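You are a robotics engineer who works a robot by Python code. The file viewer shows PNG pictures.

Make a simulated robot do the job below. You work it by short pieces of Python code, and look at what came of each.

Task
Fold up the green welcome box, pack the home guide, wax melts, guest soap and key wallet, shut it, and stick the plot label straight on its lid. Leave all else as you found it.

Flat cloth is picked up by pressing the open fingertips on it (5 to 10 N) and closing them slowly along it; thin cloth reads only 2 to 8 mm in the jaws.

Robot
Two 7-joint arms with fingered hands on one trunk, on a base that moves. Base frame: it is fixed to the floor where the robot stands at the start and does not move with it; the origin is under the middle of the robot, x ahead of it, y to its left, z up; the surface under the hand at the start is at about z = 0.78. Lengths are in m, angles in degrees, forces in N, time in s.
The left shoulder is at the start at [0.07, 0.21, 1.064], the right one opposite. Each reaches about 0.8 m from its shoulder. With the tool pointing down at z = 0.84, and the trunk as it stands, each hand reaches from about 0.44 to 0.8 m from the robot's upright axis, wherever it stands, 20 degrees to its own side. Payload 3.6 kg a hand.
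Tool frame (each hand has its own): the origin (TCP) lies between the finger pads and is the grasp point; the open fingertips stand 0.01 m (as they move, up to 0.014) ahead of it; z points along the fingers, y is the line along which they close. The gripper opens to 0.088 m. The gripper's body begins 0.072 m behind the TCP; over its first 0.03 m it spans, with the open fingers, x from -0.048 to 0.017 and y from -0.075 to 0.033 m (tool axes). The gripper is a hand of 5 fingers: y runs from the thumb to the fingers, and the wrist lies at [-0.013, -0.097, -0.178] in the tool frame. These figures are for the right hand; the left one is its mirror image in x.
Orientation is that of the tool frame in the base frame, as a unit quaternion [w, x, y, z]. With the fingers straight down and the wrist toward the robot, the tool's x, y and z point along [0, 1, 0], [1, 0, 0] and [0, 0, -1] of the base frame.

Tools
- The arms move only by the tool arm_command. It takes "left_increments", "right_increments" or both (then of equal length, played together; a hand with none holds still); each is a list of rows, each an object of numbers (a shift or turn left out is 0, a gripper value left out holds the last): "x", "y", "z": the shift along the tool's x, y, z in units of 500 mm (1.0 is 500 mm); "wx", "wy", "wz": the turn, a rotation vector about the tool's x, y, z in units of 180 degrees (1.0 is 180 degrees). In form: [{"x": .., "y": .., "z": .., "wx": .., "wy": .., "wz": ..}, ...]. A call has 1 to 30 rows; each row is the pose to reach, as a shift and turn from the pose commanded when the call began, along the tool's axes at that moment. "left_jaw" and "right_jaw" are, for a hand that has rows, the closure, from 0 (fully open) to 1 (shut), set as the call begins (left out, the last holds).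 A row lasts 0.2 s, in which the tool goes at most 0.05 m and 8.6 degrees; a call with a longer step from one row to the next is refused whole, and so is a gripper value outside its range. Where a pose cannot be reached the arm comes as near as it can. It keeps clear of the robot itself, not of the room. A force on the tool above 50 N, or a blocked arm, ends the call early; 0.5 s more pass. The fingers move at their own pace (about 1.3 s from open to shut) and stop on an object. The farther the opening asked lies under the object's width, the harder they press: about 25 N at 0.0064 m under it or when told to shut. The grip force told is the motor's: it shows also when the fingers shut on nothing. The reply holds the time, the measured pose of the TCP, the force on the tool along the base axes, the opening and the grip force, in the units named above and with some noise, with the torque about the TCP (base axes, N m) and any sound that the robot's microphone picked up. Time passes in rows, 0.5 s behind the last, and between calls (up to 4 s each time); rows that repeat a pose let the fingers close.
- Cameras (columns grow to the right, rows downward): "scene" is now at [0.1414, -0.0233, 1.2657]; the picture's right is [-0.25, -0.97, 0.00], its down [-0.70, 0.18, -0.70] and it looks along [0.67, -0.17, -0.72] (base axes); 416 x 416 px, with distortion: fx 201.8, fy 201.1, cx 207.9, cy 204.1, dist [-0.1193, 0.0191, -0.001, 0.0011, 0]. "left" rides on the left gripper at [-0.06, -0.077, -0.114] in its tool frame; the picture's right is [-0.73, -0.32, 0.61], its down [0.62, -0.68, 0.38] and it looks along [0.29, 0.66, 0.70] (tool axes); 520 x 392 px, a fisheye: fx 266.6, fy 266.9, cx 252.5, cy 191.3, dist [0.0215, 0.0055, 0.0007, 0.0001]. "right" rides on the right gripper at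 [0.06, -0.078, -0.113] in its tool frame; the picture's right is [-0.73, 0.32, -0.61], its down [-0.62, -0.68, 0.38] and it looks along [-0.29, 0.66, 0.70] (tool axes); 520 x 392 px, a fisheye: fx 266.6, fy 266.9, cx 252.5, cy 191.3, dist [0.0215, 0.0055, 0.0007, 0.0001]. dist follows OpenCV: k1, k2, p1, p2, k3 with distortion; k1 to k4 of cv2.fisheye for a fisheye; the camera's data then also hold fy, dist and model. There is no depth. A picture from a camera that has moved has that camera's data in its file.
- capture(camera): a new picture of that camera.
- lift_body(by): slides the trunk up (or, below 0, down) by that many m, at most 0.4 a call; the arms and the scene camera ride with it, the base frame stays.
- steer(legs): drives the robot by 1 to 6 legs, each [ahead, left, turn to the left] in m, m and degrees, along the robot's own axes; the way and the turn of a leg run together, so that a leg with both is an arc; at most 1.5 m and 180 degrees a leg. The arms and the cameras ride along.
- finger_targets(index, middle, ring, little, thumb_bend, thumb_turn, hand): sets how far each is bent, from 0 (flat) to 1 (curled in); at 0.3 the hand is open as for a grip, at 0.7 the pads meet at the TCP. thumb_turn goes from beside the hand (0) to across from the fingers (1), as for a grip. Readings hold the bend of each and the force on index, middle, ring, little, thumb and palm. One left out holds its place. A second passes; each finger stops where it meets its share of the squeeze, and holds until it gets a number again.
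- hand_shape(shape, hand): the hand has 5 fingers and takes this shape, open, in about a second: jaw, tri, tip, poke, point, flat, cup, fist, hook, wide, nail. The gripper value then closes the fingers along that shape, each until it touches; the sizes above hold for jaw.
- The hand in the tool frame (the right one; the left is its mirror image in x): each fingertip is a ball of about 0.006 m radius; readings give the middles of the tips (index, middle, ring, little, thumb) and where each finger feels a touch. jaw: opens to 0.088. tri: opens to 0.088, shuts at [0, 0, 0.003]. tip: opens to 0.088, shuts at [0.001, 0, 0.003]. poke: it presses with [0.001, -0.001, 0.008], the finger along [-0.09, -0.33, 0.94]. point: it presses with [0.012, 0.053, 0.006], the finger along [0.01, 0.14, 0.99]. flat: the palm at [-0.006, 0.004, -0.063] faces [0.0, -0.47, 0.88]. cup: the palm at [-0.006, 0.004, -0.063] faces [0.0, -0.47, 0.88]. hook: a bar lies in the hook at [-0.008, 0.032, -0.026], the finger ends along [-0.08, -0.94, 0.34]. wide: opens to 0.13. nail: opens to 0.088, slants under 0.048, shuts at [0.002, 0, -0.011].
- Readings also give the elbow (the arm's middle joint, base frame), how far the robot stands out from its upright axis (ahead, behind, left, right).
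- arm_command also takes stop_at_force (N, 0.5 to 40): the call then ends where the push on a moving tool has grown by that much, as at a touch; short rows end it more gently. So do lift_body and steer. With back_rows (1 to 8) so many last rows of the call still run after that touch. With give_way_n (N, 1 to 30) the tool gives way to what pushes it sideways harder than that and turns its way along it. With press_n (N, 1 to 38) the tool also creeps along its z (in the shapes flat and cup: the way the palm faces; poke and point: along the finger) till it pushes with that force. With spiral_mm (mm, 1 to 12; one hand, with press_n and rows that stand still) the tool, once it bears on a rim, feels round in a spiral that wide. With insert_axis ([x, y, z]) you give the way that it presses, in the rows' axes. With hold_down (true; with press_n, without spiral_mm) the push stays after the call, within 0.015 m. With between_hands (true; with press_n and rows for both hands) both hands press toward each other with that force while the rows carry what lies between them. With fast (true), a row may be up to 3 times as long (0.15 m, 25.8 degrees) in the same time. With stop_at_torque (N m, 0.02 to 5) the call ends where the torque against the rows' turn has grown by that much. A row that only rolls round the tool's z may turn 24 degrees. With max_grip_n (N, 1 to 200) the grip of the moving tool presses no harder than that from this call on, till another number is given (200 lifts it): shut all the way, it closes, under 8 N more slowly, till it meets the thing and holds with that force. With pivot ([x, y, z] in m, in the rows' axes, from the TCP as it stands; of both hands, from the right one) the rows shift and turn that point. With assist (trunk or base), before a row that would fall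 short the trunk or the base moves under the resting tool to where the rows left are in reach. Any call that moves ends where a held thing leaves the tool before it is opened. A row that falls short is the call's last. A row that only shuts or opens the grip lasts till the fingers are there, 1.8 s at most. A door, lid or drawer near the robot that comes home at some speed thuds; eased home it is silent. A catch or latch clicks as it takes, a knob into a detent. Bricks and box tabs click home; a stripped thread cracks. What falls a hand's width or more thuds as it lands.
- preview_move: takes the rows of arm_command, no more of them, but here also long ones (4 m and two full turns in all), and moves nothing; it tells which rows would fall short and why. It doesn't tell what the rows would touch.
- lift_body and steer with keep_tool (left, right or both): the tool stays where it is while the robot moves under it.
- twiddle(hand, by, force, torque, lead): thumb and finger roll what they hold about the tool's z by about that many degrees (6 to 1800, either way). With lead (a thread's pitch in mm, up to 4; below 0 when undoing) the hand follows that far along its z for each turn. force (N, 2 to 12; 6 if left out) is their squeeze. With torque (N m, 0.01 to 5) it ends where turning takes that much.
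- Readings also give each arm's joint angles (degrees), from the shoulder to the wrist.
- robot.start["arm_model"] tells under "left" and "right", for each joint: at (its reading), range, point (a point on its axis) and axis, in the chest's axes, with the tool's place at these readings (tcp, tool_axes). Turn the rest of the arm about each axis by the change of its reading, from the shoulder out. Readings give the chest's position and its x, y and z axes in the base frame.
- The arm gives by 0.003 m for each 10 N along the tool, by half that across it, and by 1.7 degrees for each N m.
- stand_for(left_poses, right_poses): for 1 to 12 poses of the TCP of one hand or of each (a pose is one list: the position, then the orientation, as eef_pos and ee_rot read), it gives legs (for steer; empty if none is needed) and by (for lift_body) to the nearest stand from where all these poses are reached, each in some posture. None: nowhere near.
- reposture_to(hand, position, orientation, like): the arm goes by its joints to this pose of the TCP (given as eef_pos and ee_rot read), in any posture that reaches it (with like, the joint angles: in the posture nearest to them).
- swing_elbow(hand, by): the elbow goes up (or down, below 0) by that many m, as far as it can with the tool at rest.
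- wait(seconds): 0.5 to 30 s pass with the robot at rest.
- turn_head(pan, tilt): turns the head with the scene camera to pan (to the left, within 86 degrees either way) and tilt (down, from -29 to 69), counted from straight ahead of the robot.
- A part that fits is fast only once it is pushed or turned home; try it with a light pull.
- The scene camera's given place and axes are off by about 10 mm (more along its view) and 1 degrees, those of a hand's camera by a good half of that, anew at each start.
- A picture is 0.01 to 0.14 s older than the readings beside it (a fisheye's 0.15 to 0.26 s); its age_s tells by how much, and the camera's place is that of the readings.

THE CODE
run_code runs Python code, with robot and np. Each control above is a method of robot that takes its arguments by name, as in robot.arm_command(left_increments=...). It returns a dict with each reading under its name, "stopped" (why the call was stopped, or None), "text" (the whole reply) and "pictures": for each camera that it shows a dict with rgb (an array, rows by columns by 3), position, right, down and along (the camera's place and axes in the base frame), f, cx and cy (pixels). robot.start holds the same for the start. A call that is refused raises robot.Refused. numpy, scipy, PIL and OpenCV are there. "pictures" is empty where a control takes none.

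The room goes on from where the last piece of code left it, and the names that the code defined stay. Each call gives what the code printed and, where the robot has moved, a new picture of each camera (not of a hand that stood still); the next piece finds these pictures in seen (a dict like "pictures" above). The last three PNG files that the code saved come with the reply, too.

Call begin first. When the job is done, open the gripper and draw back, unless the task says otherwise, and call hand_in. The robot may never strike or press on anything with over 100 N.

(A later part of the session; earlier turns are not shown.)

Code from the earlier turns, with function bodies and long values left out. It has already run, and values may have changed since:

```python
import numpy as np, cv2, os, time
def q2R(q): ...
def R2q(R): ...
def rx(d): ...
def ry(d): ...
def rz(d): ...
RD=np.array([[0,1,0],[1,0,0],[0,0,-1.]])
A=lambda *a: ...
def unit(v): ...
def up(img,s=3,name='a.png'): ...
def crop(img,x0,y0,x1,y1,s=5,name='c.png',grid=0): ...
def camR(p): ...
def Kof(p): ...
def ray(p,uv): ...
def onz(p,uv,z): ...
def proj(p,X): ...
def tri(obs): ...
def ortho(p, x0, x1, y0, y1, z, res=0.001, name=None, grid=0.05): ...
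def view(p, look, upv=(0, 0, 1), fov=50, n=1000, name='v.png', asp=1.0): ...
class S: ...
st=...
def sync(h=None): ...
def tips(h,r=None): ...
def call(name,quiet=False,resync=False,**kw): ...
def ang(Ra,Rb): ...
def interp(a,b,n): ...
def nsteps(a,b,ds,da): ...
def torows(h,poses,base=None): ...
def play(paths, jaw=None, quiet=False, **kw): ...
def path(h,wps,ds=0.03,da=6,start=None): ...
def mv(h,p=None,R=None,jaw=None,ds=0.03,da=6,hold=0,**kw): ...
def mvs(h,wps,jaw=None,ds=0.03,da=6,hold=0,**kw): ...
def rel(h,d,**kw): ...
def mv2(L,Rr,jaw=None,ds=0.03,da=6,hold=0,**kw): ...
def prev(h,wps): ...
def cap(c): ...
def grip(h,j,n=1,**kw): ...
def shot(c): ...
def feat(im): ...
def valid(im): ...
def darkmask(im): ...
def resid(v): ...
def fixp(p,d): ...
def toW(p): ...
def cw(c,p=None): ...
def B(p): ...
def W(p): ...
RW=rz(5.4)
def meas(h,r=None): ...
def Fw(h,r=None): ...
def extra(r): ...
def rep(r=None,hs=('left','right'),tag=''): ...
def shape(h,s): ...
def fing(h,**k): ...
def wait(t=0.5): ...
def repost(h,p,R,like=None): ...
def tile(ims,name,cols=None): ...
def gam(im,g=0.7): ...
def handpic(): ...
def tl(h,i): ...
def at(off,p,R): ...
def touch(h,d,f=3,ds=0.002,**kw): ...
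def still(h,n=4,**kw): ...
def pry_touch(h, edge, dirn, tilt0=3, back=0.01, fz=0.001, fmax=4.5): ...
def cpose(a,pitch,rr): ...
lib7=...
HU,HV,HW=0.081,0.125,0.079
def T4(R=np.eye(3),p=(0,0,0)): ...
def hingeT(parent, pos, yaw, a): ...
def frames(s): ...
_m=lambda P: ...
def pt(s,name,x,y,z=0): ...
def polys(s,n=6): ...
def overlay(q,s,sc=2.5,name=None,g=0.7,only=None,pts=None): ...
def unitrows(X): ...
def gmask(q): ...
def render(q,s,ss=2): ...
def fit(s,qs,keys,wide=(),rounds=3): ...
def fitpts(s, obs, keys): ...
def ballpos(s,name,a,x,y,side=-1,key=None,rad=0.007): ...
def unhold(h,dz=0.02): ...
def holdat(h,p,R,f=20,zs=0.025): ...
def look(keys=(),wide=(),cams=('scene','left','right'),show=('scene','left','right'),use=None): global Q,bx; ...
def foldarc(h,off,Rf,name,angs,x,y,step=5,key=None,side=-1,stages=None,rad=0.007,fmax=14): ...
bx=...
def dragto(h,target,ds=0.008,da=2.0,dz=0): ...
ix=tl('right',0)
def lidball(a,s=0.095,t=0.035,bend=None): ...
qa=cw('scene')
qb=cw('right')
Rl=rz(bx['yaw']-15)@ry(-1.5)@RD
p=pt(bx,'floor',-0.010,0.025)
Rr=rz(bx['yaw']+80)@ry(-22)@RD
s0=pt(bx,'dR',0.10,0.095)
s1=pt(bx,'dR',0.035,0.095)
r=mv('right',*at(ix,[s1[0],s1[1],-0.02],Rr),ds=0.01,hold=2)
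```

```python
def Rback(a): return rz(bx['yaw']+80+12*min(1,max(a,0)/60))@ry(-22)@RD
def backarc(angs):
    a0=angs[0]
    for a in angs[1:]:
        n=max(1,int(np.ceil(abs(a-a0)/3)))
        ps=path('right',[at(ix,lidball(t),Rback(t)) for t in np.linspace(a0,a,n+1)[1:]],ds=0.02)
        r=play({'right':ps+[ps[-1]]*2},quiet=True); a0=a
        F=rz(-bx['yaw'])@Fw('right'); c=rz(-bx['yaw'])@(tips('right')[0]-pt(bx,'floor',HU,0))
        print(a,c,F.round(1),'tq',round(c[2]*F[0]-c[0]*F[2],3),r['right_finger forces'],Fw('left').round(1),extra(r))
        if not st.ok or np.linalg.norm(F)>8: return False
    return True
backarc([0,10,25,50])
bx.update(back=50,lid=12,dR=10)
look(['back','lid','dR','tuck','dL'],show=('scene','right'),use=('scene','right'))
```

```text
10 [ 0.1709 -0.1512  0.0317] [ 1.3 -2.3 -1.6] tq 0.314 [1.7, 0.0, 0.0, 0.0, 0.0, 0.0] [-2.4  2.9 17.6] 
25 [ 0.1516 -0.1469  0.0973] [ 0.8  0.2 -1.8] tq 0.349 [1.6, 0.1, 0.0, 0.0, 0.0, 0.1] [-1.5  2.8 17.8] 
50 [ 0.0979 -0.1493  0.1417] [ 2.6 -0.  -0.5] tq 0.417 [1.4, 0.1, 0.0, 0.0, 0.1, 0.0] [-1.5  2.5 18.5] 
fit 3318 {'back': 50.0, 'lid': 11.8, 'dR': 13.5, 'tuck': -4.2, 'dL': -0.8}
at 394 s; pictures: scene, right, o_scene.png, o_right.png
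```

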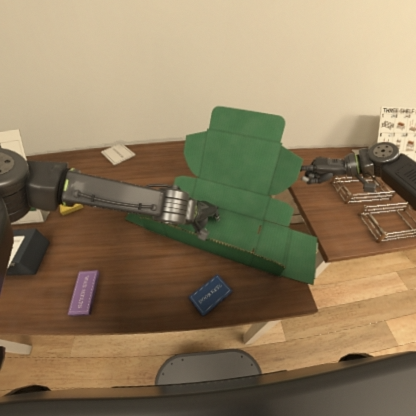

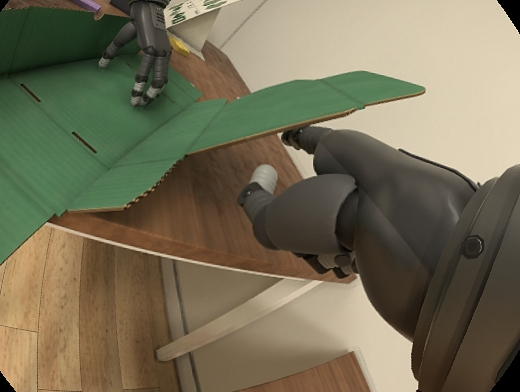

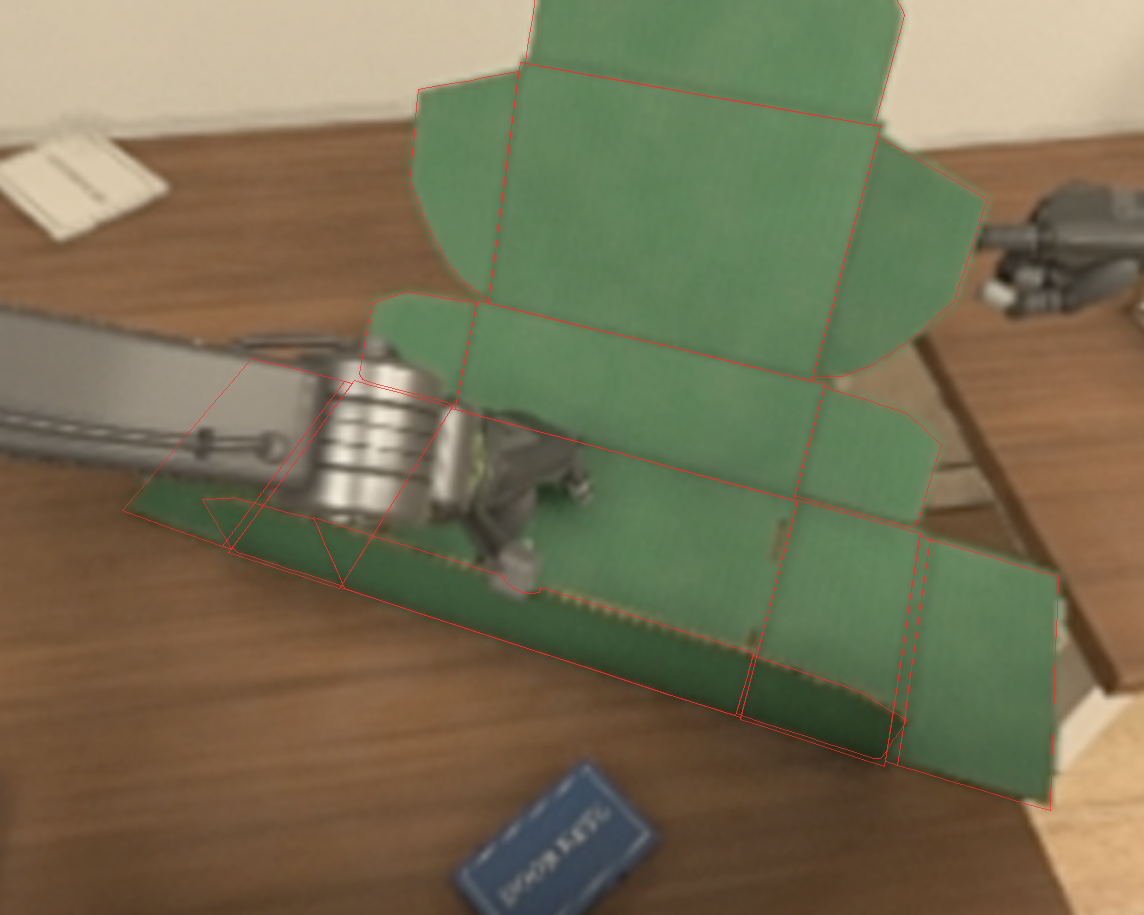

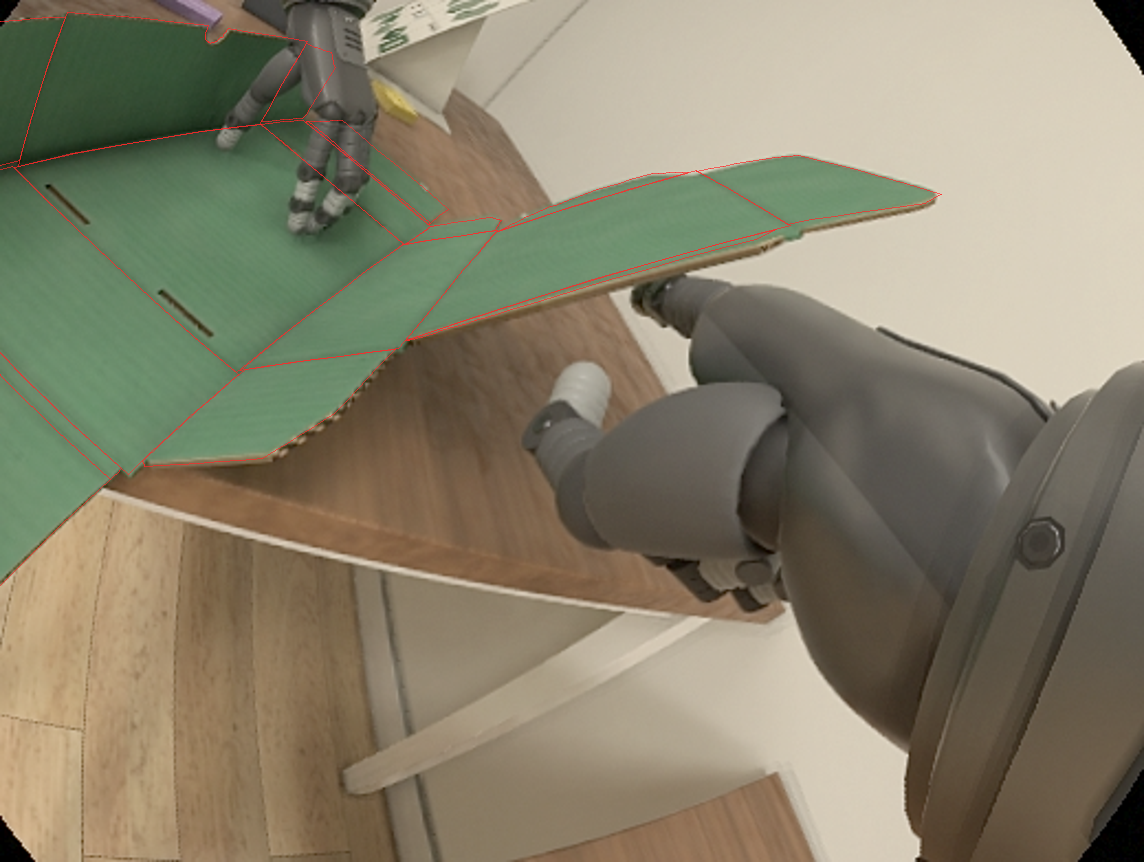

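```python
backarc([50,75,98])
ps=[at(ix,lidball(a,bend=b),Rback(a)) for a,b in [(90,9),(80,5),(70,1),(60,0),(52,0)]]
r=mvs('right',ps,ds=0.015,hold=2)
bx.update(back=68,lid=0,dR=0,tuck=0,dL=0)
look(['back','lid','dR','u','v','yaw'],show=('right',),use=('scene','right'))
Rh=rz(bx['yaw']-75)@ry(-1.5)@RD; p=pt(bx,'floor',-0.022,0.19)
print(prev('left',[(p+A(0,0,0.12),Rh),(p+A(0,0,0.01),Rh)]))
```

```text
75 [ 0.0319 -0.1534  0.1649] [0.9 0.5 0.9] tq 0.117 [1.0, 0.0, 0.0, 0.1, 0.1, 0.0] [-1.8  2.5 18.4] 
98 [-0.0365 -0.151   0.1633] [ 1.3 -0.4 -0.4] tq 0.192 [1.2, 0.0, 0.0, 0.0, 0.0, 0.0] [-0.5  3.2 16.9] 
 R [ 0.0014 -0.3129  0.0845] F [ 0.5 -0.3 -0.2] gap 0.0402 ff [0.0, 0.0, 0.1, 0.0, 0.0, 0.0]
fit 2820 {'back': 60.0, 'lid': 1.0, 'dR': 12.2, 'u': -0.0765, 'v': -0.0278, 'yaw': -27.9}
every row is in reach
at 403 s; pictures: scene, right, o_right.png
```

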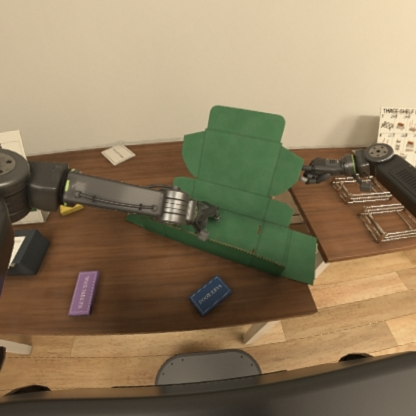

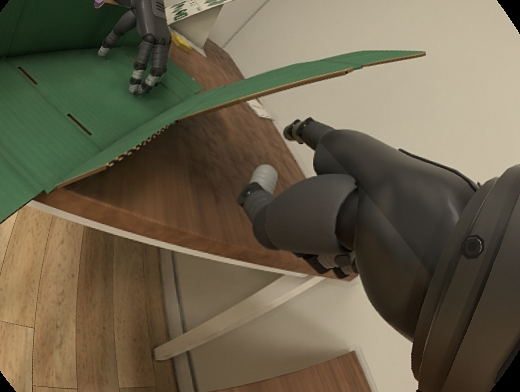

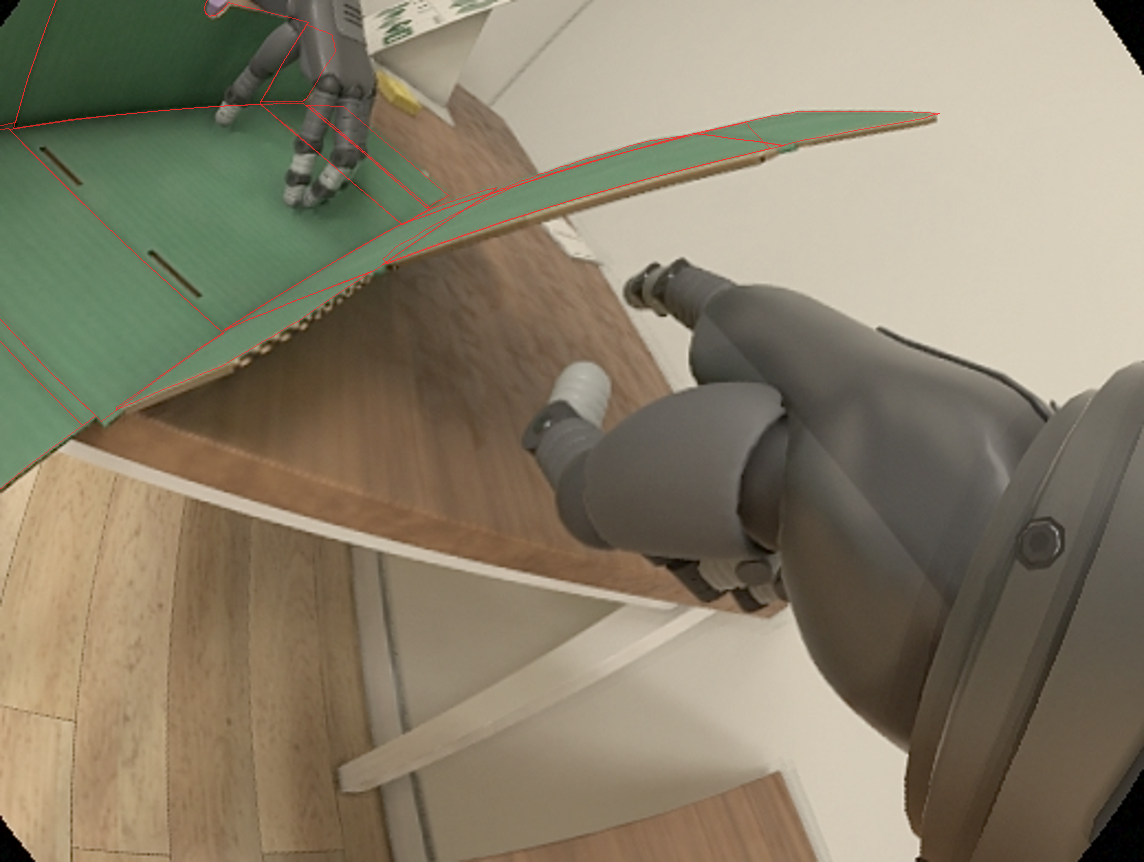

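```python
sync('left'); r=rel('left',[0,0,0.04],ds=0.01,quiet=True); sync('left')
Rh=rz(bx['yaw']-80)@ry(-1.5)@RD; p=pt(bx,'floor',-0.022,0.19)
r=mv('left',p+A(0,0,0.05),Rh,ds=0.02)
holdat('left',p,Rh,22)
print(tips('left'))
r=mvs('right',[at(ix,lidball(a,bend=b),Rback(a)) for a,b in [(60,0),(70,3),(80,7),(90,10),(98,12)]],ds=0.012,hold=2)
backarc([98,110,120])
bx.update(back=120,lid=12,dR=10)
look(['back','lid','dR','u','v','yaw'],show=('scene','right','left'),use=('scene','right'))
```

```text
!! off left [-0.0009 -0.0004 -0.007 ] 0.1
 L [-0.0762 -0.0019  0.0444] F [0.  0.3 0.3] gap 0.0806 ff [0.0, 0.0, 0.1, 0.0, 0.0, 0.0]
 L [-0.0071  0.1509  0.05  ] F [-0.1  0.1  0. ] gap 0.0805 ff [0.0, 0.0, 0.0, 0.0, 0.1, 0.0]
 L [-0.0068  0.1511  0.0111] F [-0.7 -0.1  0.8] gap 0.0799 ff [0.1, 0.4, 0.0, 0.1, 0.9, 0.0]
   >> stopped in row 10 (left hand): the force on the tool changed by as much as was asked; the commanded pose now lies on the row's line, as far along as the tool got
 L [-0.0064  0.1512  0.0114] F [-0.8  1.7 22.3] gap 0.0806 ff [2.4, 9.0, 0.1, 0.1, 10.2, 0.0]
[[-0.0236  0.1135  0.0078]
 [-0.012   0.1045  0.0094]
 [ 0.0015  0.0999  0.0122]
 [ 0.0138  0.0981  0.0269]
 [ 0.0076  0.194   0.0074]]
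 R [-0.1341 -0.242   0.119 ] F [ 0.6 -0.5  0.2] gap 0.0396 ff [0.7, 0.0, 0.0, 0.0, 0.0, 0.0]
110 [-0.0743 -0.155   0.147 ] [2.  0.5 0.6] tq 0.333 [1.1, 0.0, 0.1, 0.0, 0.0, 0.0] [-1.2  0.5 20.7] 
120 [-0.104  -0.1484  0.1444] [ 0.4 -0.1  0.6] tq 0.113 [0.8, 0.1, 0.1, 0.0, 0.0, 0.1] [-0.9  0.9 22.1] 
fit 6462 {'back': 120.8, 'lid': 11.2, 'dR': 8.0, 'u': -0.0757, 'v': -0.0283, 'yaw': -27.8}
at 422 s; pictures: scene, right, left, o_scene.png, o_right.png, o_left.png
```

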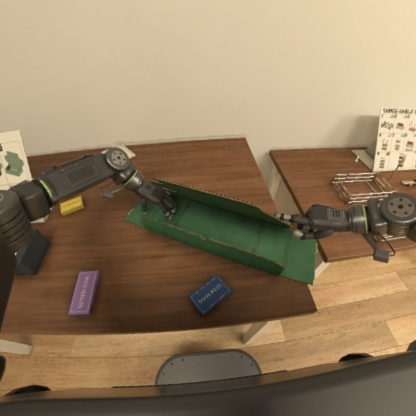

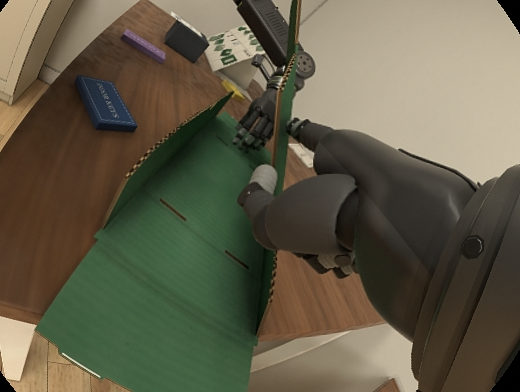

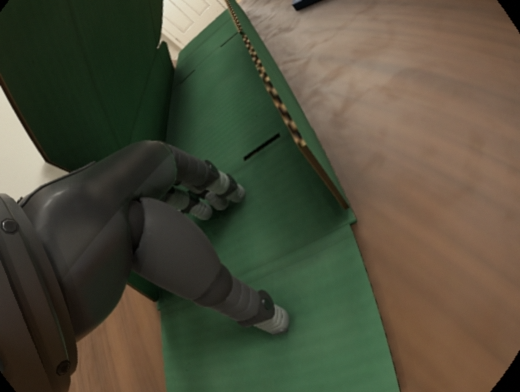

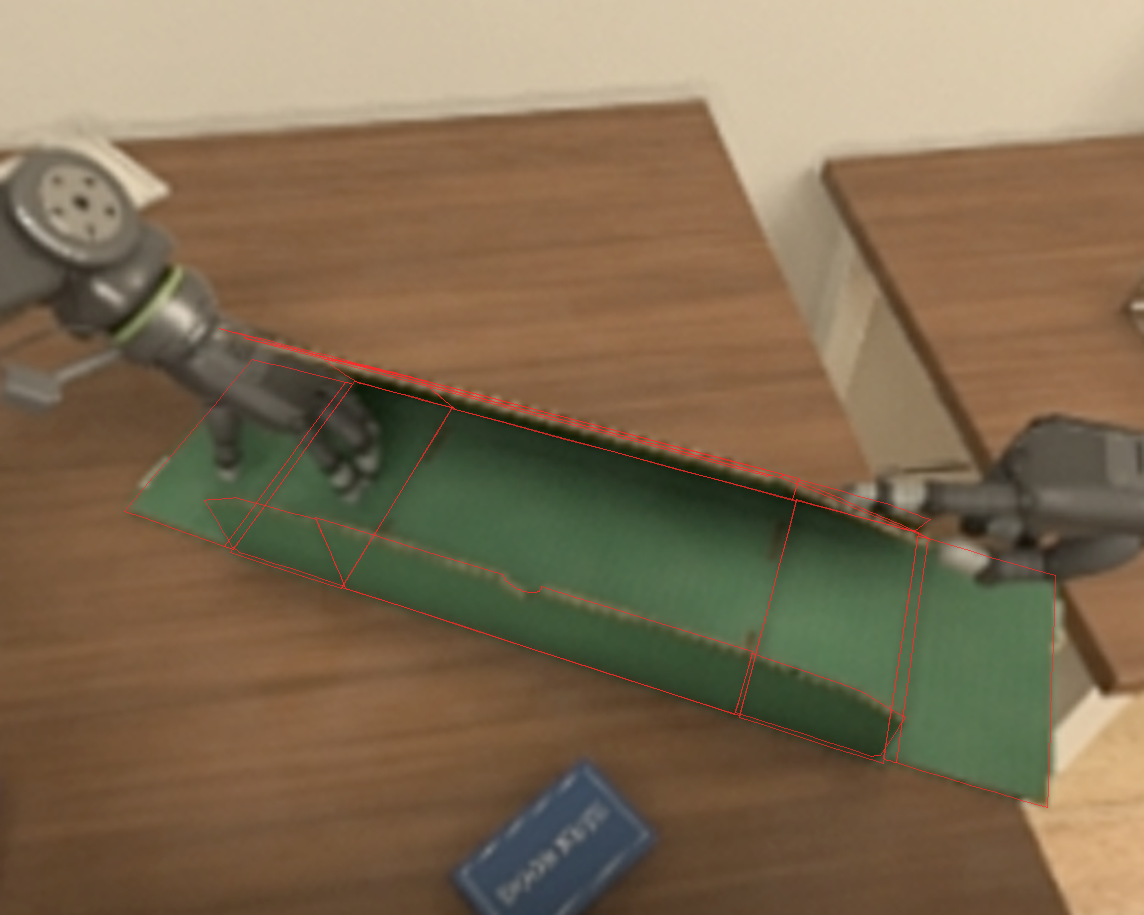

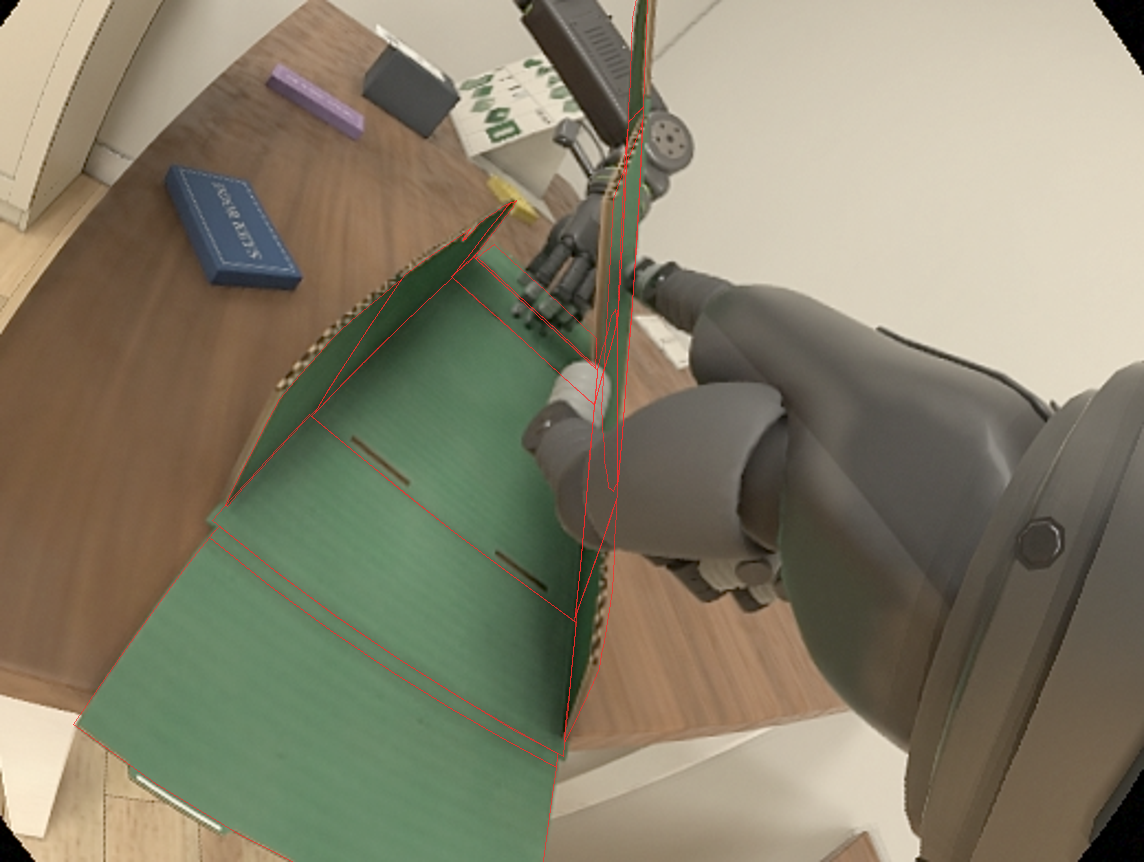

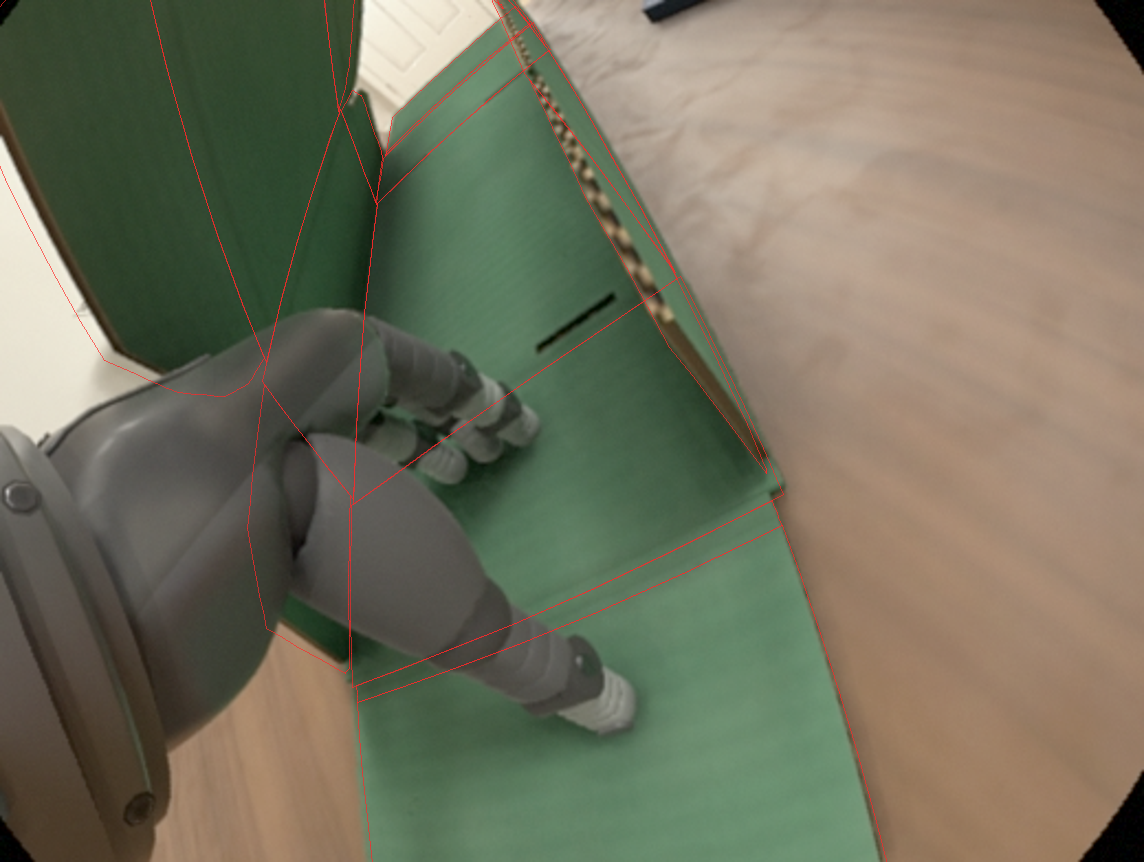

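```python
ps=[at(ix,lidball(a,bend=b),Rback(a)) for a,b in [(112,10),(102,6),(92,2),(84,0),(76,0)]]
r=mvs('right',ps,ds=0.015,hold=2)
wait(3)
bx.update(back=88,lid=0,dR=0,tuck=0,dL=0)
look(['back','lid','dR','tuck'],show=('right','left'))
```

```text
R [-0.0518 -0.2839  0.1176] F [-0.1  0.7 -0.6] gap 0.0401 ff [0.0, 0.1, 0.0, 0.1, 0.0, 0.0]
fit 6067 {'back': 92.0, 'lid': -4.0, 'dR': 3.5, 'tuck': 8.2}
at 428 s; pictures: scene, right, o_right.png, o_left.png
```

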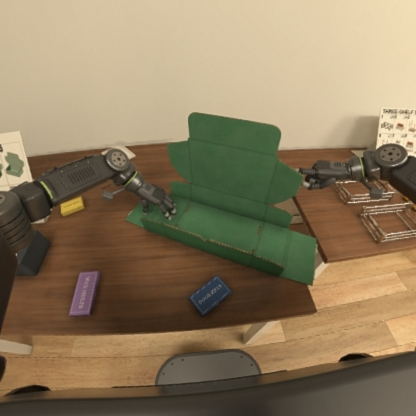

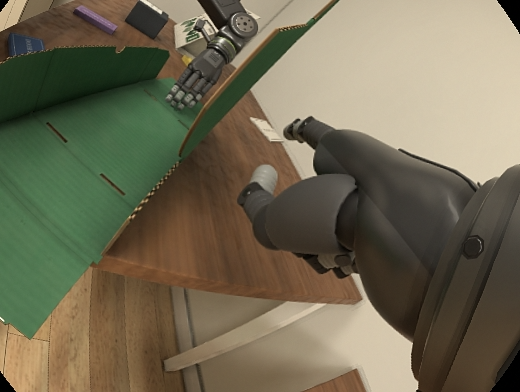

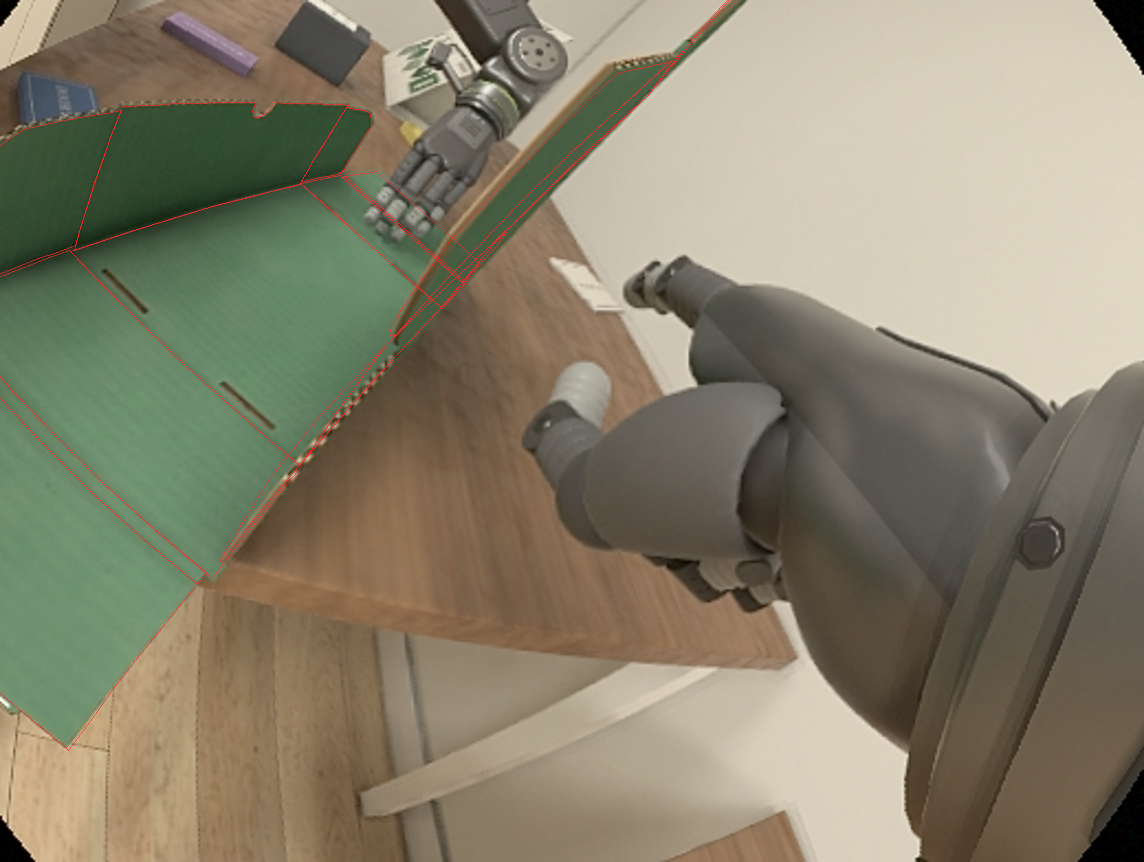

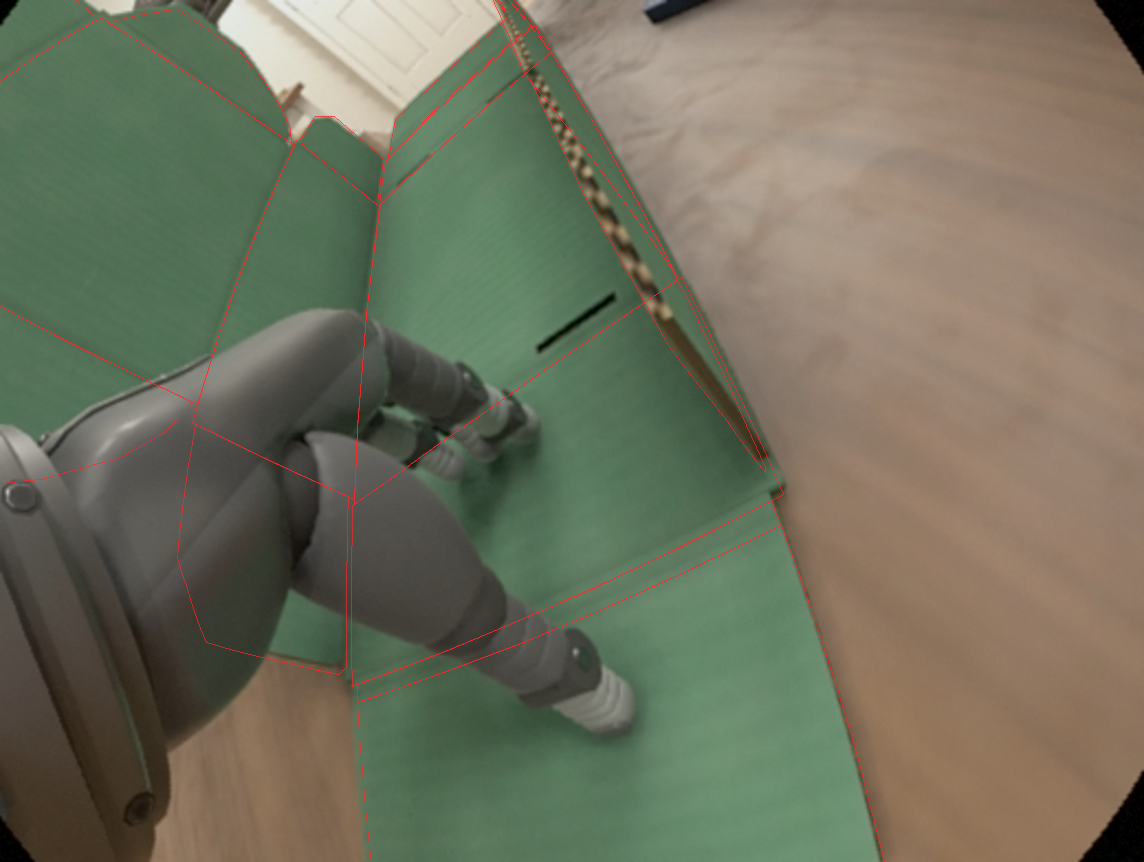

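```python
bx.update(back=90,lid=0,tuck=0,dR=6,front=86)
Re=lambda a: rz(bx['yaw']+97-12*min(1,max(a,0)/90))@ry(-5)@RD
b0=ballpos(bx,'eBR',-14,0.056,0.035)
print(prev('right',[at(ix,b0,Re(0)),at(ix,ballpos(bx,'eBR',116,0.056,0.035),Re(116))]))
r=mvs('right',[at(ix,pt(bx,'floor',0.125,-0.19,0.12),Re(0)),at(ix,b0,Re(0))],ds=0.02,hold=1)
foldarc('right',ix,Re,'eBR',[-14,20,60,90,116],0.056,0.035,step=6)
q116=cw('right')
foldarc('right',ix,Re,'eBR',[116,70],0.056,0.035,step=8)
r=mv('right',*at(ix,pt(bx,'floor',0.0,-0.20,0.11),Re(90)),hold=2)
bx['eBR']=87
look(show=('right',))
overlay(q116,{**bx,'eBR':116},2.2,name='a.png');
```

```text
every row is in reach
 R [-0.0875 -0.3078  0.0087] F [ 0.8 -0.5 -1. ] gap 0.0401 ff [0.1, 0.0, 0.0, 0.0, 0.1, 0.0]
20 loc [ 0.0562  0.036  -0.0042] f [-0.3 -0.8 -1.6] tq 0.093 [0.8, 0.1, 0.0, 0.0, 0.0, 0.0] 
60 loc [ 0.057   0.0359 -0.0058] f [-0.9  0.4 -0.5] tq 0.036 [1.0, 0.1, 0.0, 0.1, 0.1, 0.1] 
90 loc [ 0.0582  0.0366 -0.0075] f [0.3 0.1 0.7] tq -0.045 [0.3, 0.0, 0.0, 0.1, 0.0, 0.0] 
116 loc [ 0.0582  0.0353 -0.0086] f [-0.5  0.2  0.6] tq -0.03 [0.5, 0.1, 0.0, 0.0, 0.1, 0.0] 
70 loc [ 0.0589  0.0344 -0.0062] f [0.3 0.1 0.5] tq -0.031 [0.0, 0.0, 0.0, 0.0, 0.0, 0.0] 
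 R [-0.206  -0.2776  0.0823] F [0.2 0.5 0.4] gap 0.0401 ff [0.0, 0.1, 0.0, 0.0, 0.0, 0.0]
at 443 s; pictures: scene, right, o_right.png, a.png
```

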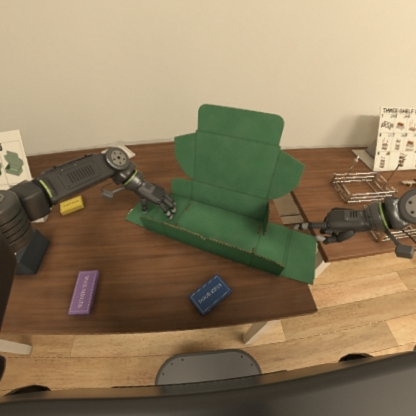

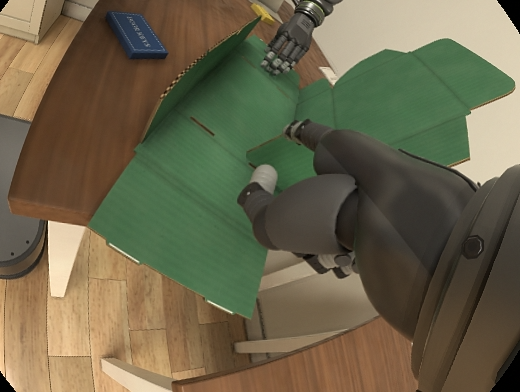

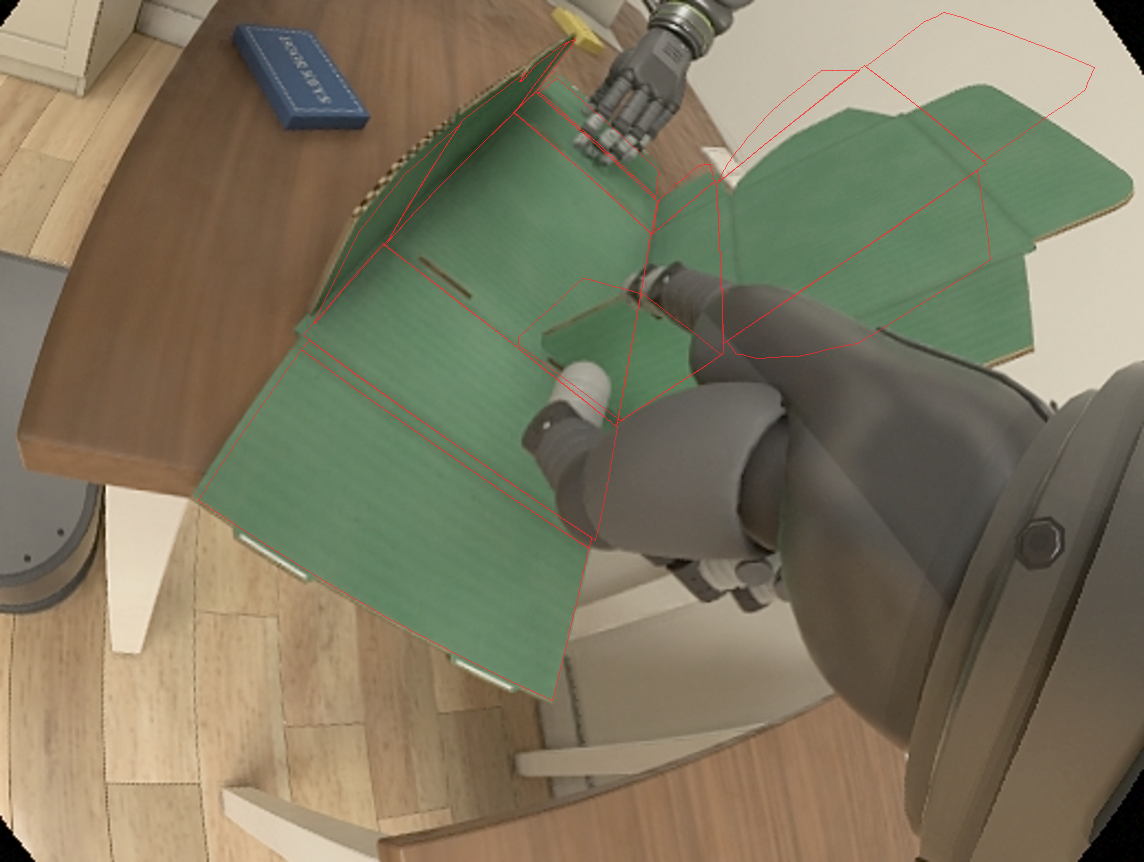

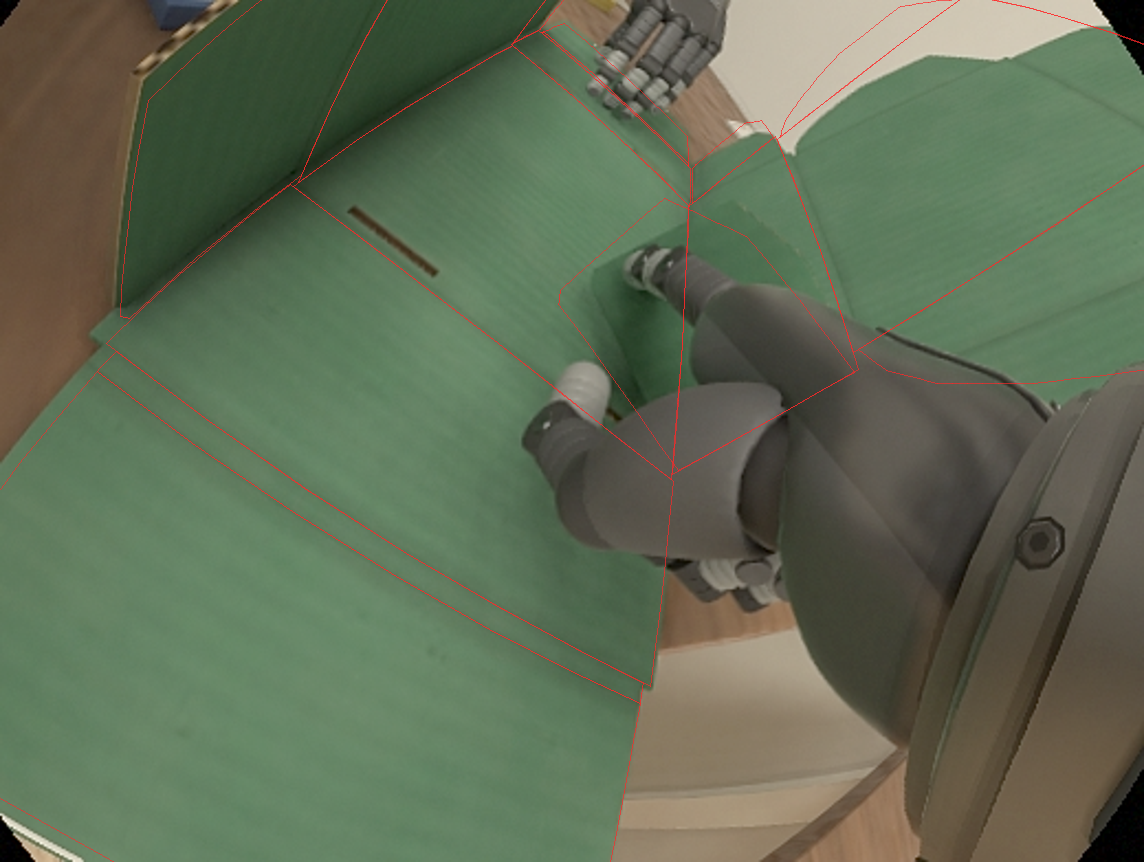

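```python
for i in range(3):
    look(['back','lid','eBR','front','dR','tuck'],show=('right',) if i==2 else ()); print(st.r['clock'])
    if i<2: wait(10)
```

```text
fit 8487 {'back': 78.0, 'lid': 0.0, 'eBR': 83.5, 'front': 84.0, 'dR': 6.5, 'tuck': 3.5}
443.0
fit 8155 {'back': 78.0, 'lid': 0.0, 'eBR': 83.5, 'front': 86.2, 'dR': 7.0, 'tuck': 1.8}
453.0
fit 8083 {'back': 78.0, 'lid': 0.0, 'eBR': 83.5, 'front': 86.2, 'dR': 7.0, 'tuck': 1.8}
463.0
at 463 s; pictures: scene, o_right.png
```

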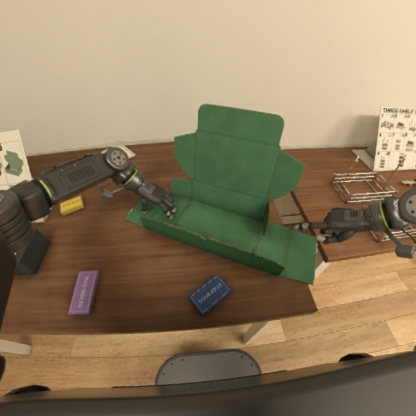

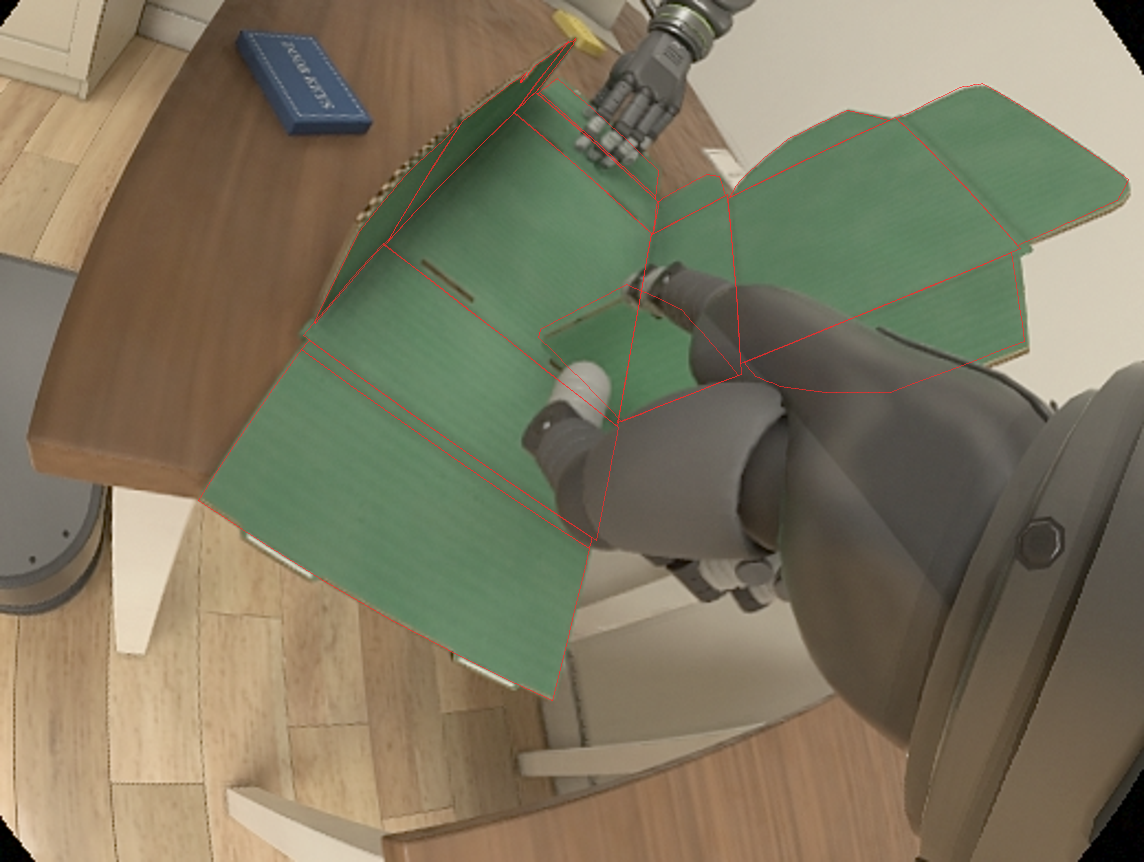

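```python
lib7=lib7.replace("0.1575","0.160"); open('lib7.py','w').write(lib7); exec(lib7)
bx['tuck']=0
for yw,pitch in [(80,-5),(80,10),(60,5),(60,20)]:
    Re=lambda a: rz(bx['yaw']+yw+(90-yw)*min(1,max(a,0)/90))@ry(pitch)@RD
    print(yw,pitch,prev('right',[at(ix,ballpos(bx,'eFR',-15,0.056,-0.035)+A(0,0,0.08),Re(0))]+[at(ix,ballpos(bx,'eFR',a,0.056,-0.035),Re(a)) for a in (-15,30,60,90,118)]))
```

```text
80 -5 right hand would fall short: row 1, 2 (row 1: joint 4 at its end (1 is at the shoulder); short by 0.042 m and 2.0 degrees; another posture of the arm reaches the last pose; with assist the robot looks for a place from which the rows are in reach)
80 10 right hand would fall short: row 1, 2 (row 1: joint 4 at its end (1 is at the shoulder); short by 0.047 m and 6.0 degrees; another posture of the arm reaches the last pose; with assist the robot looks for a place from which the rows are in reach)
60 5 right hand would fall short: row 1, 2, 3 (row 1: joint 4 at its end (1 is at the shoulder); short by 0.086 m and 15.0 degrees; another posture of the arm reaches the last pose; with assist the robot looks for a place from which the rows are in reach)
60 20 right hand would fall short: row 1, 2, 3 (row 1: joint 4 at its end (1 is at the shoulder); short by 0.086 m and 20.0 degrees; another posture of the arm reaches the last pose; with assist the robot looks for a place from which the rows are in reach)
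at 463 s; pictures: scene
```

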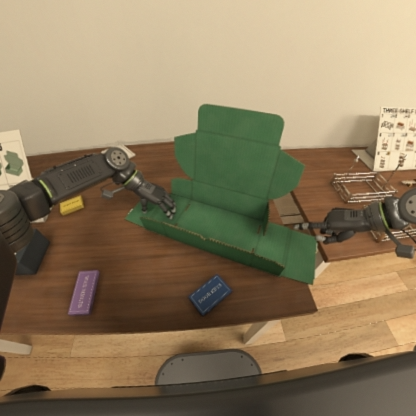

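```python
sync('left'); r=rel('left',[0,0,0.04],ds=0.01,quiet=True); sync('left')
r=mv2((pt(bx,'floor',-0.022,0.19,0.12),None),(st.cmd['right'][0]+A(0.03,-0.02,0.03),None))
r=call('steer',legs=[[-0.08,0,0]],resync=True); print(r['robot x, y, heading'])
r=call('turn_head',pan=-5,tilt=45); wait(0.5)
look(['u','v','yaw','back','front'],show=())
Rl=rz(bx['yaw']-40)@ry(-1.5)@RD; p=pt(bx,'floor',-0.003,0.058)
r=mv('left',p+A(0,0,0.11),Rl)
r=mv('left',p+A(0,0,0.03),Rl,ds=0.015,quiet=True)
holdat('left',p,Rl,20)
for yw,pitch in [(80,-5),(70,5)]:
    Re=lambda a: rz(bx['yaw']+yw+(90-yw)*min(1,max(a,0)/90))@ry(pitch)@RD
    print(yw,pitch,prev('right',[at(ix,ballpos(bx,'eFR',-15,0.056,-0.035)+A(0,0,0.08),Re(0))]+[at(ix,ballpos(bx,'eFR',a,0.056,-0.035),Re(a)) for a in (-15,30,60,90,118)]))
```

```text
L [-0.0058  0.1514  0.0198] F [ 0.6 -0.1 -0.2] gap 0.081 ff [0.0, 0.1, 0.0, 0.1, 0.0, 0.1]
   >> stopped in row 4 (left hand): the held thing left the tool; the commanded pose is now the measured one
 L [-0.008   0.152   0.1209] F [0.  0.4 0.4] gap 0.0808 ff [0.0, 0.0, 0.0, 0.0, 0.1, 0.1]
 R [-0.1745 -0.298   0.1137] F [ 0.2 -0.5  0.2] gap 0.0401 ff [0.1, 0.0, 0.0, 0.0, 0.0, 0.0]
[-0.0026, -0.403, 5.3]
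fit 17198 {'u': -0.0752, 'v': -0.0295, 'yaw': -27.9, 'back': 78.2, 'front': 86.0}
 L [-0.0482  0.0243  0.1121] F [ 0.1 -0.5 -0.3] gap 0.0808 ff [0.1, 0.1, 0.0, 0.0, 0.1, 0.0]
 L [-0.0482  0.0245  0.0108] F [0.4 0.4 0.7] gap 0.0803 ff [0.1, 0.1, 0.0, 0.0, 1.1, 0.0]
   >> stopped in row 10 (left hand): the force on the tool changed by as much as was asked; the commanded pose now lies on the row's line, as far along as the tool got
 L [-0.0486  0.0244  0.0103] F [-3.1  4.3 19.7] gap 0.0798 ff [0.0, 13.4, 0.0, 0.0, 6.4, 0.1]
80 -5 every row is in reach
70 5 right hand would fall short: row 1 (row 1: joint 4 at its end (1 is at the shoulder); short by 0.004 m and 1.0 degrees; another posture of the arm reaches the last pose; with assist the robot looks for a place from which the rows are in reach)
at 478 s; pictures: scene, right, left
```

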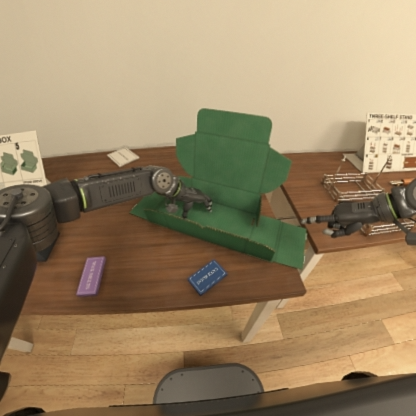

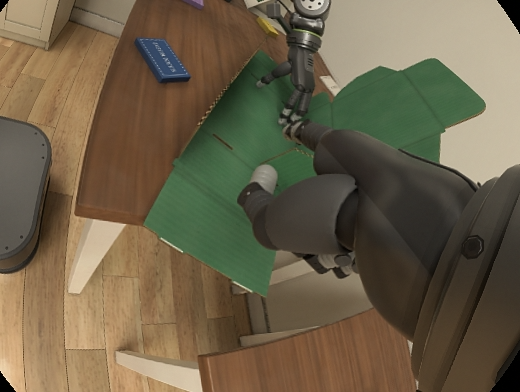

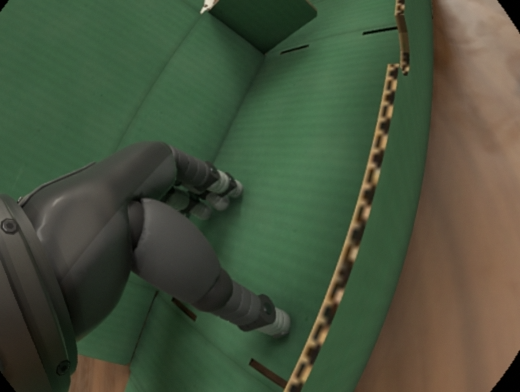

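```python
Re=lambda a: rz(bx['yaw']+80+10*min(1,max(a,0)/90))@ry(-5)@RD
b0=ballpos(bx,'eFR',-16,0.052,-0.033)
r=mvs('right',[at(ix,b0+A(0,0,0.085),Re(0)),at(ix,b0,Re(0))],ds=0.02,hold=1)
bx['front']=89
xf=lambda a: 0.052+0.012*np.clip((a-60)/58,0,1)
foldarc('right',ix,Re,'eFR',[-16,20,60,90,119],xf,-0.033,step=6)
foldarc('right',ix,Re,'eFR',[119,70],0.064,-0.033,step=8)
r=mv('right',*at(ix,pt(bx,'floor',0.0,-0.20,0.11),Re(90)),hold=3)
bx['eFR']=87
look(['front','eFR','eBR','back'],show=('right','left'))
```

```text
R [-0.2873 -0.1987  0.0065] F [-0.  -0.2  0.2] gap 0.0401 ff [0.0, 0.1, 0.0, 0.0, 0.0, 0.0]
20 loc [ 0.0519 -0.0345 -0.0056] f [ 0.9 -0.7 -1.6] tq 0.076 [1.1, 0.0, 0.0, 0.0, 0.0, 0.0] 
60 loc [ 0.0524 -0.034  -0.0054] f [ 0.4  0.4 -0.2] tq 0.007 [0.9, 0.0, 0.0, 0.0, 0.1, 0.1] 
90 loc [ 0.0603 -0.0339 -0.0055] f [ 0.6 -1.  -1.1] tq 0.061 [0.8, 0.0, 0.0, 0.1, 0.0, 0.0] 
119 loc [ 0.0663 -0.034  -0.0056] f [0.7 0.9 0.2] tq -0.019 [0.5, 0.1, 0.0, 0.0, 0.0, 0.0] 
70 loc [ 0.0676 -0.0373 -0.0043] f [ 6.1 -3.6 -0. ] tq -0.024 [6.5, 0.0, 0.1, 0.0, 0.1, 0.0] 
 R [-0.1951 -0.2803  0.0847] F [0.  0.4 0.6] gap 0.0403 ff [0.0, 0.0, 0.0, 0.1, 0.0, 0.0]
fit 10136 {'front': 76.0, 'eFR': 87.0, 'eBR': 83.5, 'back': 78.5}
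at 496 s; pictures: scene, right, o_right.png, o_left.png
```

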